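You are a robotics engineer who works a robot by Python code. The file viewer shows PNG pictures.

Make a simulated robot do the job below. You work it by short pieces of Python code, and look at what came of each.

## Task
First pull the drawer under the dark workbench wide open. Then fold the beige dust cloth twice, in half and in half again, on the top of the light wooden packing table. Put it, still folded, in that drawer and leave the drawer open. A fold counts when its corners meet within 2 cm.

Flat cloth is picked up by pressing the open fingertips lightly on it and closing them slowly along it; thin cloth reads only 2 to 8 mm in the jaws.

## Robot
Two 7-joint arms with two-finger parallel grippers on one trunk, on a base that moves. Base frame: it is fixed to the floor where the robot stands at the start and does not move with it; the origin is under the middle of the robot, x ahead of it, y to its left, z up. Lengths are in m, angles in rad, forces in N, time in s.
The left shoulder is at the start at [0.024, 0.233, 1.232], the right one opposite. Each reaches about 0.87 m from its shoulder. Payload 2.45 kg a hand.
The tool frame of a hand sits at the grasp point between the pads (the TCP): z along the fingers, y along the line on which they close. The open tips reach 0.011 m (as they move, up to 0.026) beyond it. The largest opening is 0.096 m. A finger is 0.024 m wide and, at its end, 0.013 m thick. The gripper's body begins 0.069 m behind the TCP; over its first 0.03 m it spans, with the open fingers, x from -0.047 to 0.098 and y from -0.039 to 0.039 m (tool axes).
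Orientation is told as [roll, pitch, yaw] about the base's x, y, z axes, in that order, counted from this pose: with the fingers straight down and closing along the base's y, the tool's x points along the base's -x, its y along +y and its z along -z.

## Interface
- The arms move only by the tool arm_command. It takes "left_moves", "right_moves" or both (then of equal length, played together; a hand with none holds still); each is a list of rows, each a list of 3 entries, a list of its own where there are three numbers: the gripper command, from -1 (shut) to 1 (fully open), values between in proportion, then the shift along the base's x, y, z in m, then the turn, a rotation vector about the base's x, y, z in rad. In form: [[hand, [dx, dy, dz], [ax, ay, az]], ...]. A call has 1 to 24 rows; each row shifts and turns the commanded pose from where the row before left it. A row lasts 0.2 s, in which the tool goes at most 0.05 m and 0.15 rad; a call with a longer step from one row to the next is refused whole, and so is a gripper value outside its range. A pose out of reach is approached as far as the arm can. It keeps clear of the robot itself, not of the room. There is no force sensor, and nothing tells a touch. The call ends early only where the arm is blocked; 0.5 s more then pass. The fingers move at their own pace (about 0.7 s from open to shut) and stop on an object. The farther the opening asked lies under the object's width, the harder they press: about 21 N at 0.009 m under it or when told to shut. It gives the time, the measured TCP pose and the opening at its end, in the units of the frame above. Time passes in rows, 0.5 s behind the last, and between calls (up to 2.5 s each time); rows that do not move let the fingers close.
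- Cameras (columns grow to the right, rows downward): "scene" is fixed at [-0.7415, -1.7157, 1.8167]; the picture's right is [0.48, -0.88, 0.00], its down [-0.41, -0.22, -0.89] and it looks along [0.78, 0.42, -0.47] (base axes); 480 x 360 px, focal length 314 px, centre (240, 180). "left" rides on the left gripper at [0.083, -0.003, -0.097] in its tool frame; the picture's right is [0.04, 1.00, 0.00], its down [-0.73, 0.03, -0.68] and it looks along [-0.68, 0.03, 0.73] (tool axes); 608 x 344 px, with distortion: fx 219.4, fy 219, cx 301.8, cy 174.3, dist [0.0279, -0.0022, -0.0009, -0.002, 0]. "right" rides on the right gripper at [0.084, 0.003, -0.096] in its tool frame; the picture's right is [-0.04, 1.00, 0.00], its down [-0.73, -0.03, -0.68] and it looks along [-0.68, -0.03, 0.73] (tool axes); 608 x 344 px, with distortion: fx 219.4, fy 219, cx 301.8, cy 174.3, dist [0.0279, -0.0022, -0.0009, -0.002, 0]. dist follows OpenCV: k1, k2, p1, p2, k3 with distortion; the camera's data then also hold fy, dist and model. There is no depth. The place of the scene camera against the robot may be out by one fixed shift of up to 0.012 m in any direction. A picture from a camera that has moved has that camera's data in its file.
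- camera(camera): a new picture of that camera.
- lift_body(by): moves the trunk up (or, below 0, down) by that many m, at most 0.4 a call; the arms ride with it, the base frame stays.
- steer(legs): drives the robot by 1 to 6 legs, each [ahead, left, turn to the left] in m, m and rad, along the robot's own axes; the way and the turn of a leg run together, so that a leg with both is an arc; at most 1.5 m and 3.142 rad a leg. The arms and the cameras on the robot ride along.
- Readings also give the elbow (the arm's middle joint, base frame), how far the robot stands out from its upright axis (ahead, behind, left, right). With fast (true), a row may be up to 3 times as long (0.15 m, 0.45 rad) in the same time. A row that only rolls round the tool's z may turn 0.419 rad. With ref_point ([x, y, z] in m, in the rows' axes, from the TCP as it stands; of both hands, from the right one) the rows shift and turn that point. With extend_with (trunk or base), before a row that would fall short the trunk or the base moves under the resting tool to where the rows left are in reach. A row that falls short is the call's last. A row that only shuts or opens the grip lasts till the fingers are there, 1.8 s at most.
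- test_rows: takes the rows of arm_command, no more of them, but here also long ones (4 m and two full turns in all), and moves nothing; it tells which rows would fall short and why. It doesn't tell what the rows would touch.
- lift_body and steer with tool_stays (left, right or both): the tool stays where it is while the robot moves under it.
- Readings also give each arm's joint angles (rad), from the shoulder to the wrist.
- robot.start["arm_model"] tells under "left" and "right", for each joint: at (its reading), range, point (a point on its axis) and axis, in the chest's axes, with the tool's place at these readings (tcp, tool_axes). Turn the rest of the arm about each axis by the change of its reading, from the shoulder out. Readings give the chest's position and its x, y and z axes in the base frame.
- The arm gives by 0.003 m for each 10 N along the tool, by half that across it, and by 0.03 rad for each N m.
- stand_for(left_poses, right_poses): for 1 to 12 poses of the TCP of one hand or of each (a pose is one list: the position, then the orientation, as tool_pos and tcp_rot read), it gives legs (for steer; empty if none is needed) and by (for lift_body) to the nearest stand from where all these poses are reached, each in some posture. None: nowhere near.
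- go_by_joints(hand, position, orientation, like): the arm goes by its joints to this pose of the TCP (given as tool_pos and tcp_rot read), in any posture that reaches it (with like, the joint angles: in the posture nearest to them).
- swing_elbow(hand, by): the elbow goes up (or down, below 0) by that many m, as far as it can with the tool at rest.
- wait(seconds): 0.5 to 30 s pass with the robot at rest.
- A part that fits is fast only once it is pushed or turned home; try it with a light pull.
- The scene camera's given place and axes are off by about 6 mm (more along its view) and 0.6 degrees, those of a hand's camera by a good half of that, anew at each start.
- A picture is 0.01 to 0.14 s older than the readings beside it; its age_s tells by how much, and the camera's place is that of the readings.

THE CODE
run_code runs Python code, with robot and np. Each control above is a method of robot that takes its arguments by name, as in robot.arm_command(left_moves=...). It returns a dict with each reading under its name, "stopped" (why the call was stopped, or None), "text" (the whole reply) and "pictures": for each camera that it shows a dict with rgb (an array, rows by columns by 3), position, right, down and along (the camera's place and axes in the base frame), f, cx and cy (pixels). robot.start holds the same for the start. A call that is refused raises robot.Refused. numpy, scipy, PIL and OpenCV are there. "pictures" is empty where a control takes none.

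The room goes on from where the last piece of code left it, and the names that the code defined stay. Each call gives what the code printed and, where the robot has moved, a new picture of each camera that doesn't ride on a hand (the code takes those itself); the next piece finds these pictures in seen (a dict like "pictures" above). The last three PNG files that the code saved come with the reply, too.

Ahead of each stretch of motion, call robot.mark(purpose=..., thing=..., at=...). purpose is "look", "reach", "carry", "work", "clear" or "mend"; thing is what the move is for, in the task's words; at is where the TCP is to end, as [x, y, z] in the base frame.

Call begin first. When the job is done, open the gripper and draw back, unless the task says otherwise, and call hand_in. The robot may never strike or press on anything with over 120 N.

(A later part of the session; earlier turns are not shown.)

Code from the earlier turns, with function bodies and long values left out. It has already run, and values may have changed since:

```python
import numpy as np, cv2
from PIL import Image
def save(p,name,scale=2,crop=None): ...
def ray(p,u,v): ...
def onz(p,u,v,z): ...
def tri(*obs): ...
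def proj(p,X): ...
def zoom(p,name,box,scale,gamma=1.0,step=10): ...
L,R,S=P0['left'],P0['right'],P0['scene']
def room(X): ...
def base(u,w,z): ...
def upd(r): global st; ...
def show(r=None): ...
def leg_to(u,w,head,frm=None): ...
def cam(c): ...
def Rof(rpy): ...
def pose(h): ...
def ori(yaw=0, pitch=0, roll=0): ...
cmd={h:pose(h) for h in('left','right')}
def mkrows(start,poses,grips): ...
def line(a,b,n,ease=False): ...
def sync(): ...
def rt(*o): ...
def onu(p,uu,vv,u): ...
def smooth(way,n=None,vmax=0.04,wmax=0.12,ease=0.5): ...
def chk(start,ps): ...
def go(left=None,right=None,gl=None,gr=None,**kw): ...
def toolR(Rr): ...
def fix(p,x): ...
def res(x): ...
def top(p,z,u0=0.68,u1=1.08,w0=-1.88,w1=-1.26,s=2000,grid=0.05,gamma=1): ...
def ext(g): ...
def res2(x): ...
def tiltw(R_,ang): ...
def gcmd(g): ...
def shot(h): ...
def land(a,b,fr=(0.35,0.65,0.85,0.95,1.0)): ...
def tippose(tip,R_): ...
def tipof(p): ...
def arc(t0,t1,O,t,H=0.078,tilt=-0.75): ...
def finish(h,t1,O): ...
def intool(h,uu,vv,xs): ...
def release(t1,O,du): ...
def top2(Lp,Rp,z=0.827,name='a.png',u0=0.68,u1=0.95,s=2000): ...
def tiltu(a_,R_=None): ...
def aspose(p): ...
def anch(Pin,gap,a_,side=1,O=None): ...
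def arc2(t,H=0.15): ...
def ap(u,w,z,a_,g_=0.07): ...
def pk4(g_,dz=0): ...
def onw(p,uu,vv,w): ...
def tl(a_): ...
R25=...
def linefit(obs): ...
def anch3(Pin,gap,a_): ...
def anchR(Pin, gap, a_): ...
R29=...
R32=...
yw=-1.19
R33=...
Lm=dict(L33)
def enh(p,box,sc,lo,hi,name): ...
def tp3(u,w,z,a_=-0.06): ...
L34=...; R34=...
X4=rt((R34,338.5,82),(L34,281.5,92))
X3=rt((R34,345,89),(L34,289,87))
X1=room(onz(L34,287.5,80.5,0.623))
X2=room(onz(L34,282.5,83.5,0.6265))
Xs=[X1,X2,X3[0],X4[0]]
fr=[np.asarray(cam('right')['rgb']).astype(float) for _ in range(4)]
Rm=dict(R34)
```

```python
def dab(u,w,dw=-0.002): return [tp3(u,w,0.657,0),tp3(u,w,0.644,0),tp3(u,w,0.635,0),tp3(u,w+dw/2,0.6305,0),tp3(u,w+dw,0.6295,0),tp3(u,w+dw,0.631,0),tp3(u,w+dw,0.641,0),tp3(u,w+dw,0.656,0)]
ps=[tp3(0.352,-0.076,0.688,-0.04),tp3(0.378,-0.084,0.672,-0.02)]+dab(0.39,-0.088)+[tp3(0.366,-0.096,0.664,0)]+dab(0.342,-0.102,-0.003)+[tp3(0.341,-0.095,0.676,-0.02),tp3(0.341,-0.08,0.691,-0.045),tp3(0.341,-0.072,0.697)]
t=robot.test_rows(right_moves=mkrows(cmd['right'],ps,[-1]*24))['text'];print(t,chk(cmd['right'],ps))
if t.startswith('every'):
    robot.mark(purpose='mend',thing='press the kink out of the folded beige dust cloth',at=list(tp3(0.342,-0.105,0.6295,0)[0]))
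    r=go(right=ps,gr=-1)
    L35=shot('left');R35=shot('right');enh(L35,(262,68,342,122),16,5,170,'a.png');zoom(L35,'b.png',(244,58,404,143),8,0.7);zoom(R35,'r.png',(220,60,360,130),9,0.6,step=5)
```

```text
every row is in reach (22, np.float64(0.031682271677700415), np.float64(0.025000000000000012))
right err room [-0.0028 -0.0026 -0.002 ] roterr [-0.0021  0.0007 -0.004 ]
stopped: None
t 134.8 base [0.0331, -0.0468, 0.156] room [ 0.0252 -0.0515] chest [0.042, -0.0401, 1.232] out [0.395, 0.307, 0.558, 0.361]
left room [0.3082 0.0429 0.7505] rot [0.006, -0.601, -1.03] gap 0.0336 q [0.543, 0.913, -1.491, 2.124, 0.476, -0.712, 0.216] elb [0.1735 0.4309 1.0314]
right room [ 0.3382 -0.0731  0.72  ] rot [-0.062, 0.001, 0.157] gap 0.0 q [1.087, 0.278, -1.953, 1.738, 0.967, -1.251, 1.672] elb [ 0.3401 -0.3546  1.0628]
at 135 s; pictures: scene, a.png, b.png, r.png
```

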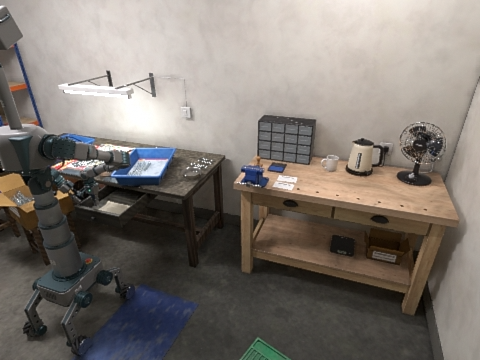

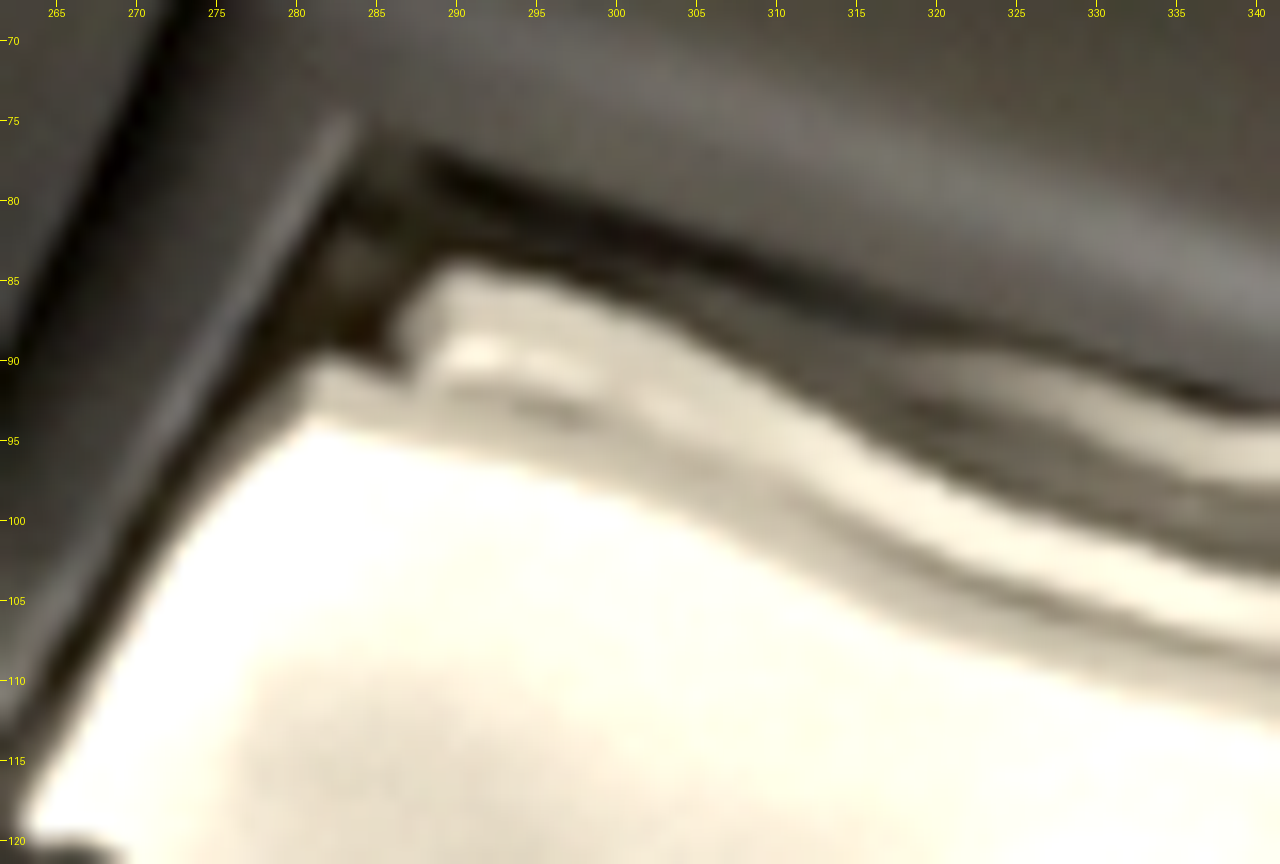

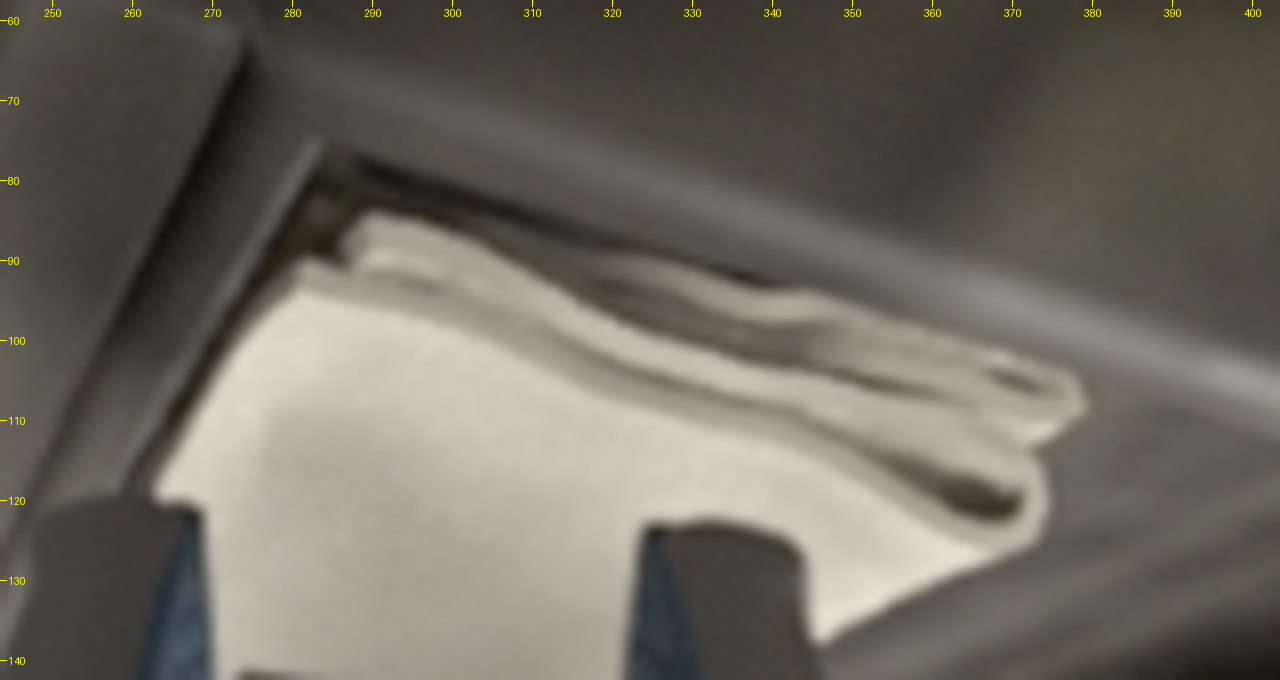

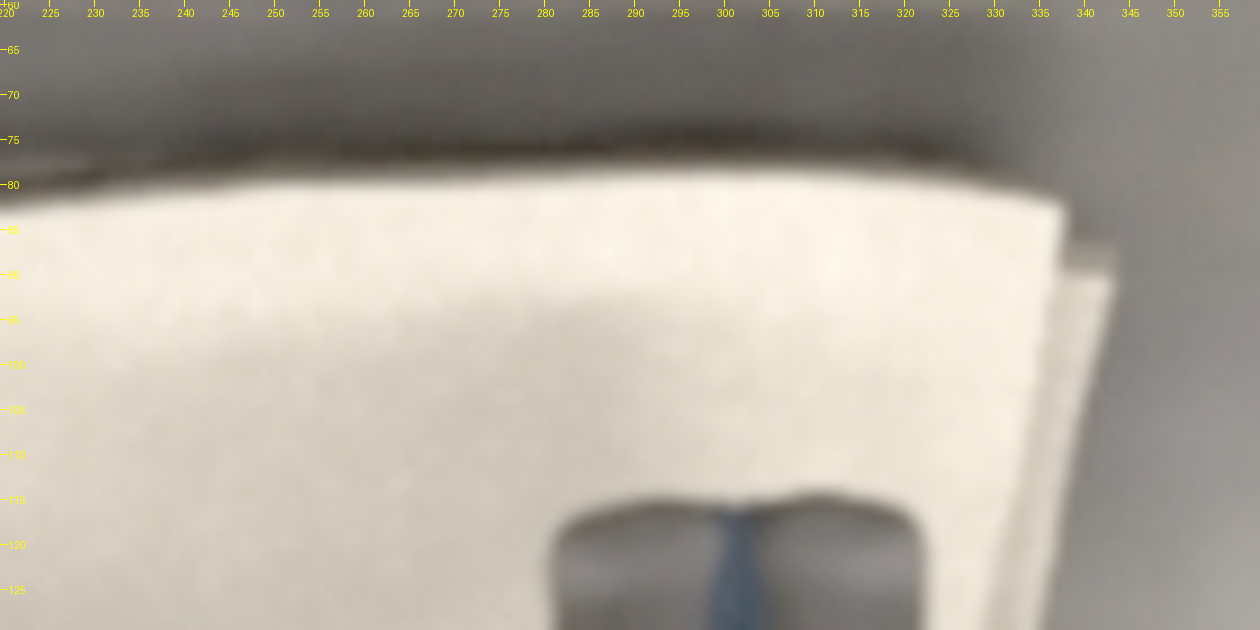

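```python
X4=rt((R35,337.5,81.5),(L35,281,92))[0];X3=rt((R35,343.3,88.5),(L35,288.5,86.7))[0]
X1=rt((R35,329,78),(L35,287,80.5))[0];X2=rt((R35,327,76.5),(L35,282,84))[0]
Xs=[X1,X2,X3,X4];print(np.array(Xs))
for i in range(4):
    for j in range(i): d=Xs[i]-Xs[j];print(j+1,i+1,'3D',round(float(np.linalg.norm(d)),4),'flat',round(float(np.linalg.norm(d[:2])),4))
pr=smooth([cmd['right'],(base(0.336,-0.11,0.80),tl(-0.04)),(base(0.32,-0.25,0.92),tl(0))],n=9)
pl=smooth([cmd['left'],(base(0.31,0.17,0.92),ori(yaw=yw,pitch=-0.2))],n=9)
gr2=[-1,-1]+list(np.linspace(-0.7,1,7));gl2=list(np.linspace(-0.3,1,9))
t=robot.test_rows(left_moves=mkrows(cmd['left'],pl,gl2),right_moves=mkrows(cmd['right'],pr,gr2))['text'];print(t,chk(cmd['left'],pl),chk(cmd['right'],pr))
if t.startswith('every'):
    robot.mark(purpose='clear',thing='drawer with the folded beige dust cloth',at=list(pr[-1][0]))
    r=go(left=pl,right=pr,gl=gl2,gr=gr2)
    R36=shot('right');L36=shot('left');S36=cam('scene');save(R36,'r.png');save(L36,'l.png')
    im=Image.new('RGB',(960,360));im.paste(Image.fromarray(np.asarray(S['rgb']).astype(np.uint8)),(0,0));im.paste(Image.fromarray(np.asarray(S36['rgb']).astype(np.uint8)),(480,0));im.resize((1920,720),Image.LANCZOS).save('a.png')
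    print('knob expected in left',proj(L36,base(0.248,-0.099,0.645)),'right',proj(R36,base(0.248,-0.099,0.645)))
```

```text
[[ 0.3338 -0.0559  0.6228]
 [ 0.3296 -0.0578  0.628 ]
 [ 0.334  -0.0453  0.6386]
 [ 0.3271 -0.0505  0.6436]]
1 2 3D 0.0069 flat 0.0046
1 3 3D 0.019 flat 0.0106
2 3 3D 0.017 flat 0.0133
1 4 3D 0.0225 flat 0.0086
2 4 3D 0.0174 flat 0.0077
3 4 3D 0.0101 flat 0.0087
every row is in reach (9, np.float64(0.029056381550776687), np.float64(0.05541838134430735)) (9, np.float64(0.036922263427709226), np.float64(0.008302693539385427))
left err room [ 0.0007 -0.0002 -0.0024] roterr [ 0. -0. -0.]
right err room [-0.0029 -0.0004  0.0021] roterr [ 0.0021 -0.0007  0.    ]
stopped: None
t 137.1 base [0.033, -0.0468, 0.156] room [ 0.0251 -0.0515] chest [0.0417, -0.0422, 1.2322] out [0.346, 0.308, 0.618, 0.571]
left room [0.3107 0.1698 0.9176] rot [0.0, -0.2, -1.029] gap 0.0958 q [0.962, 1.251, -1.354, 2.505, 1.131, -1.3, 0.068] elb [0.1682 0.4947 1.1546]
right room [ 0.3171 -0.2504  0.9221] rot [0.002, -0.001, 0.161] gap 0.0957 q [1.468, 0.998, -1.847, 2.436, 1.232, -1.375, 1.475] elb [ 0.2579 -0.5582  1.202 ]
knob expected in left [[220.3875 126.0013]] right [[427.3068 -38.4836]]
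at 137 s; pictures: scene, r.png, l.png, a.png
```

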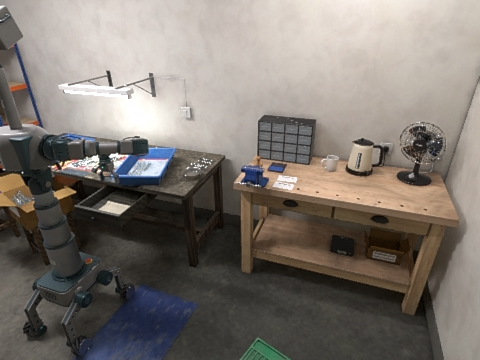

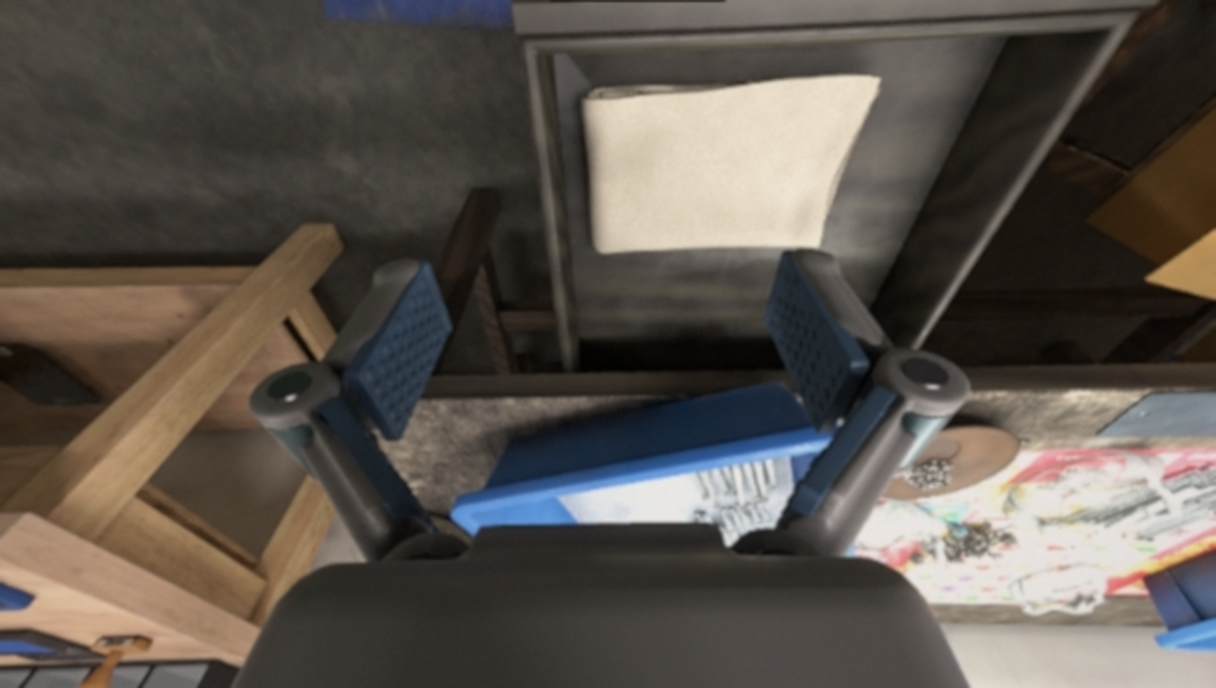

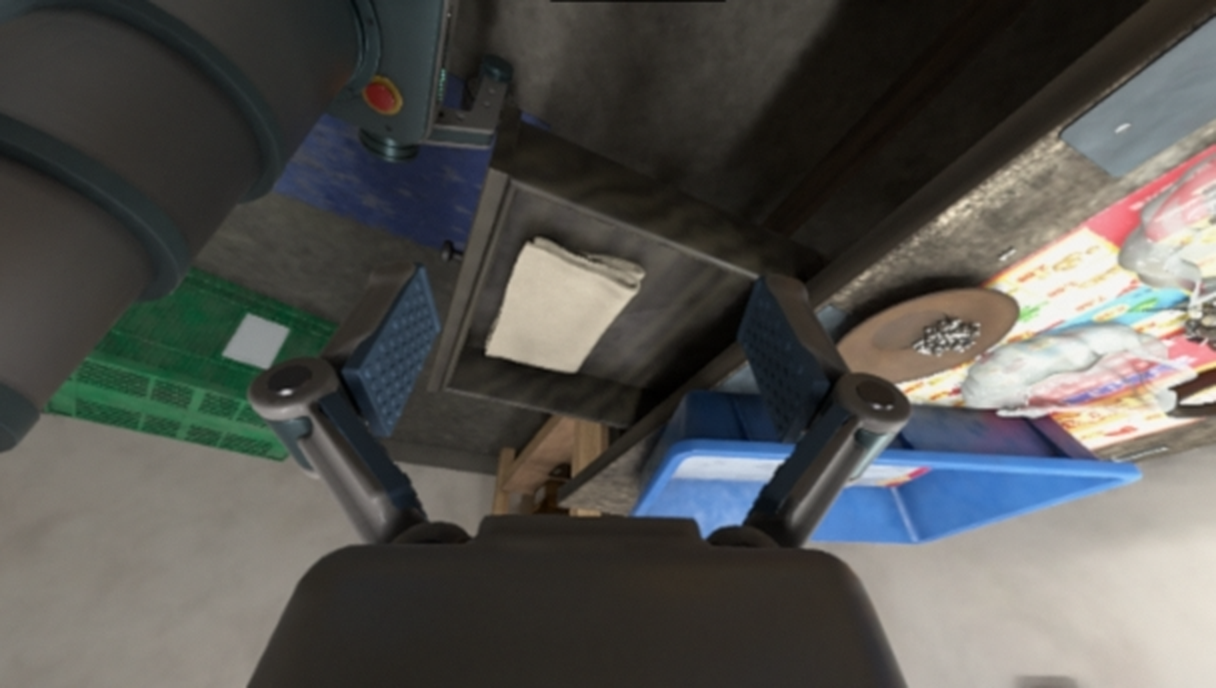

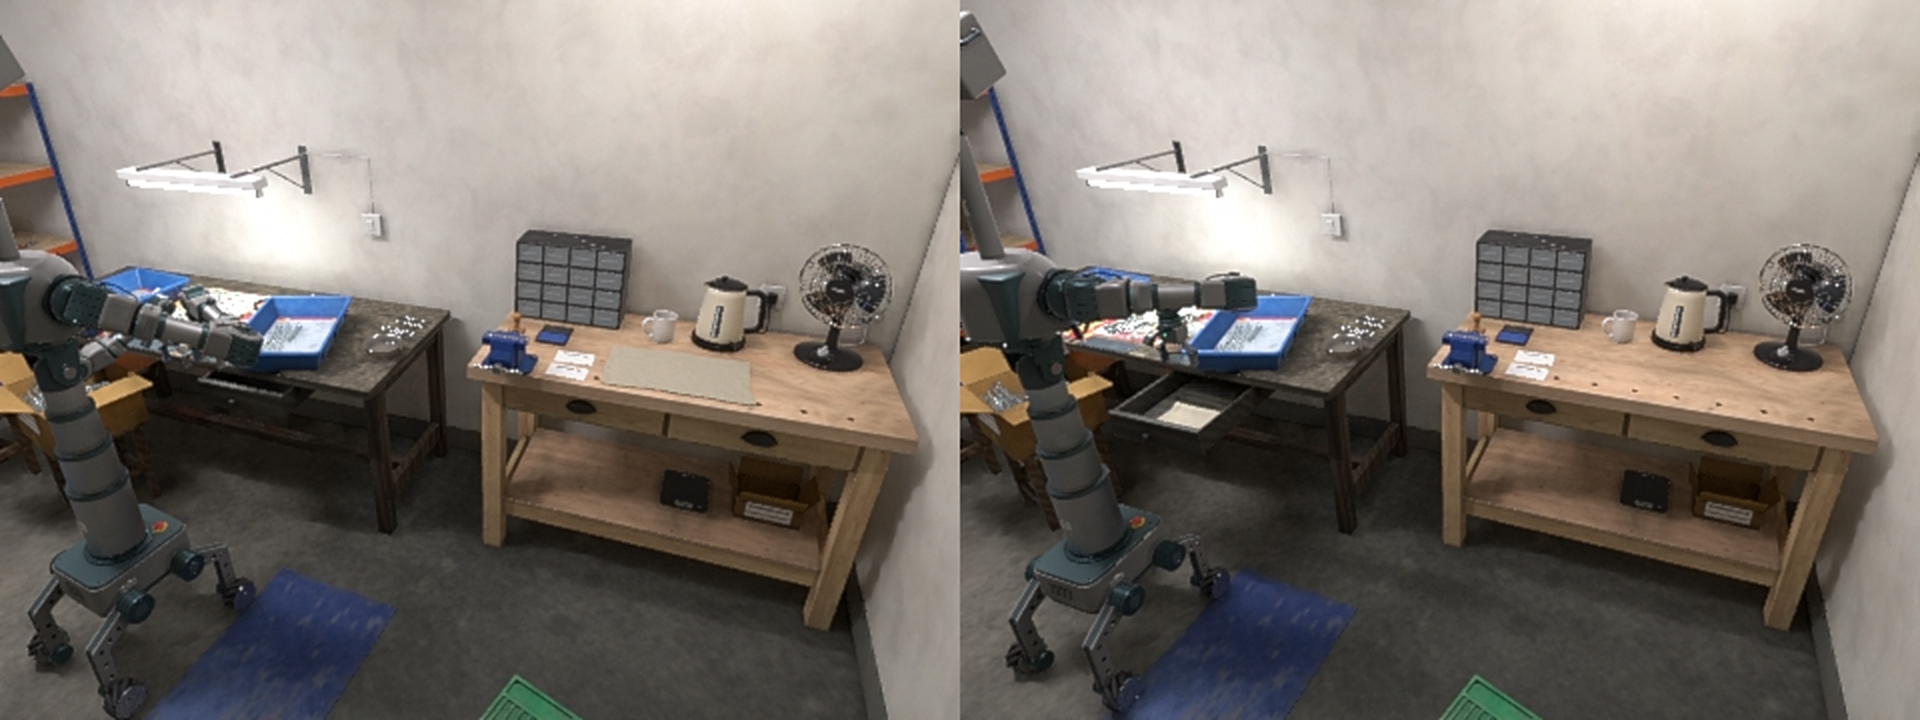

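Request:
hand_in()

```text
Handed in.
```

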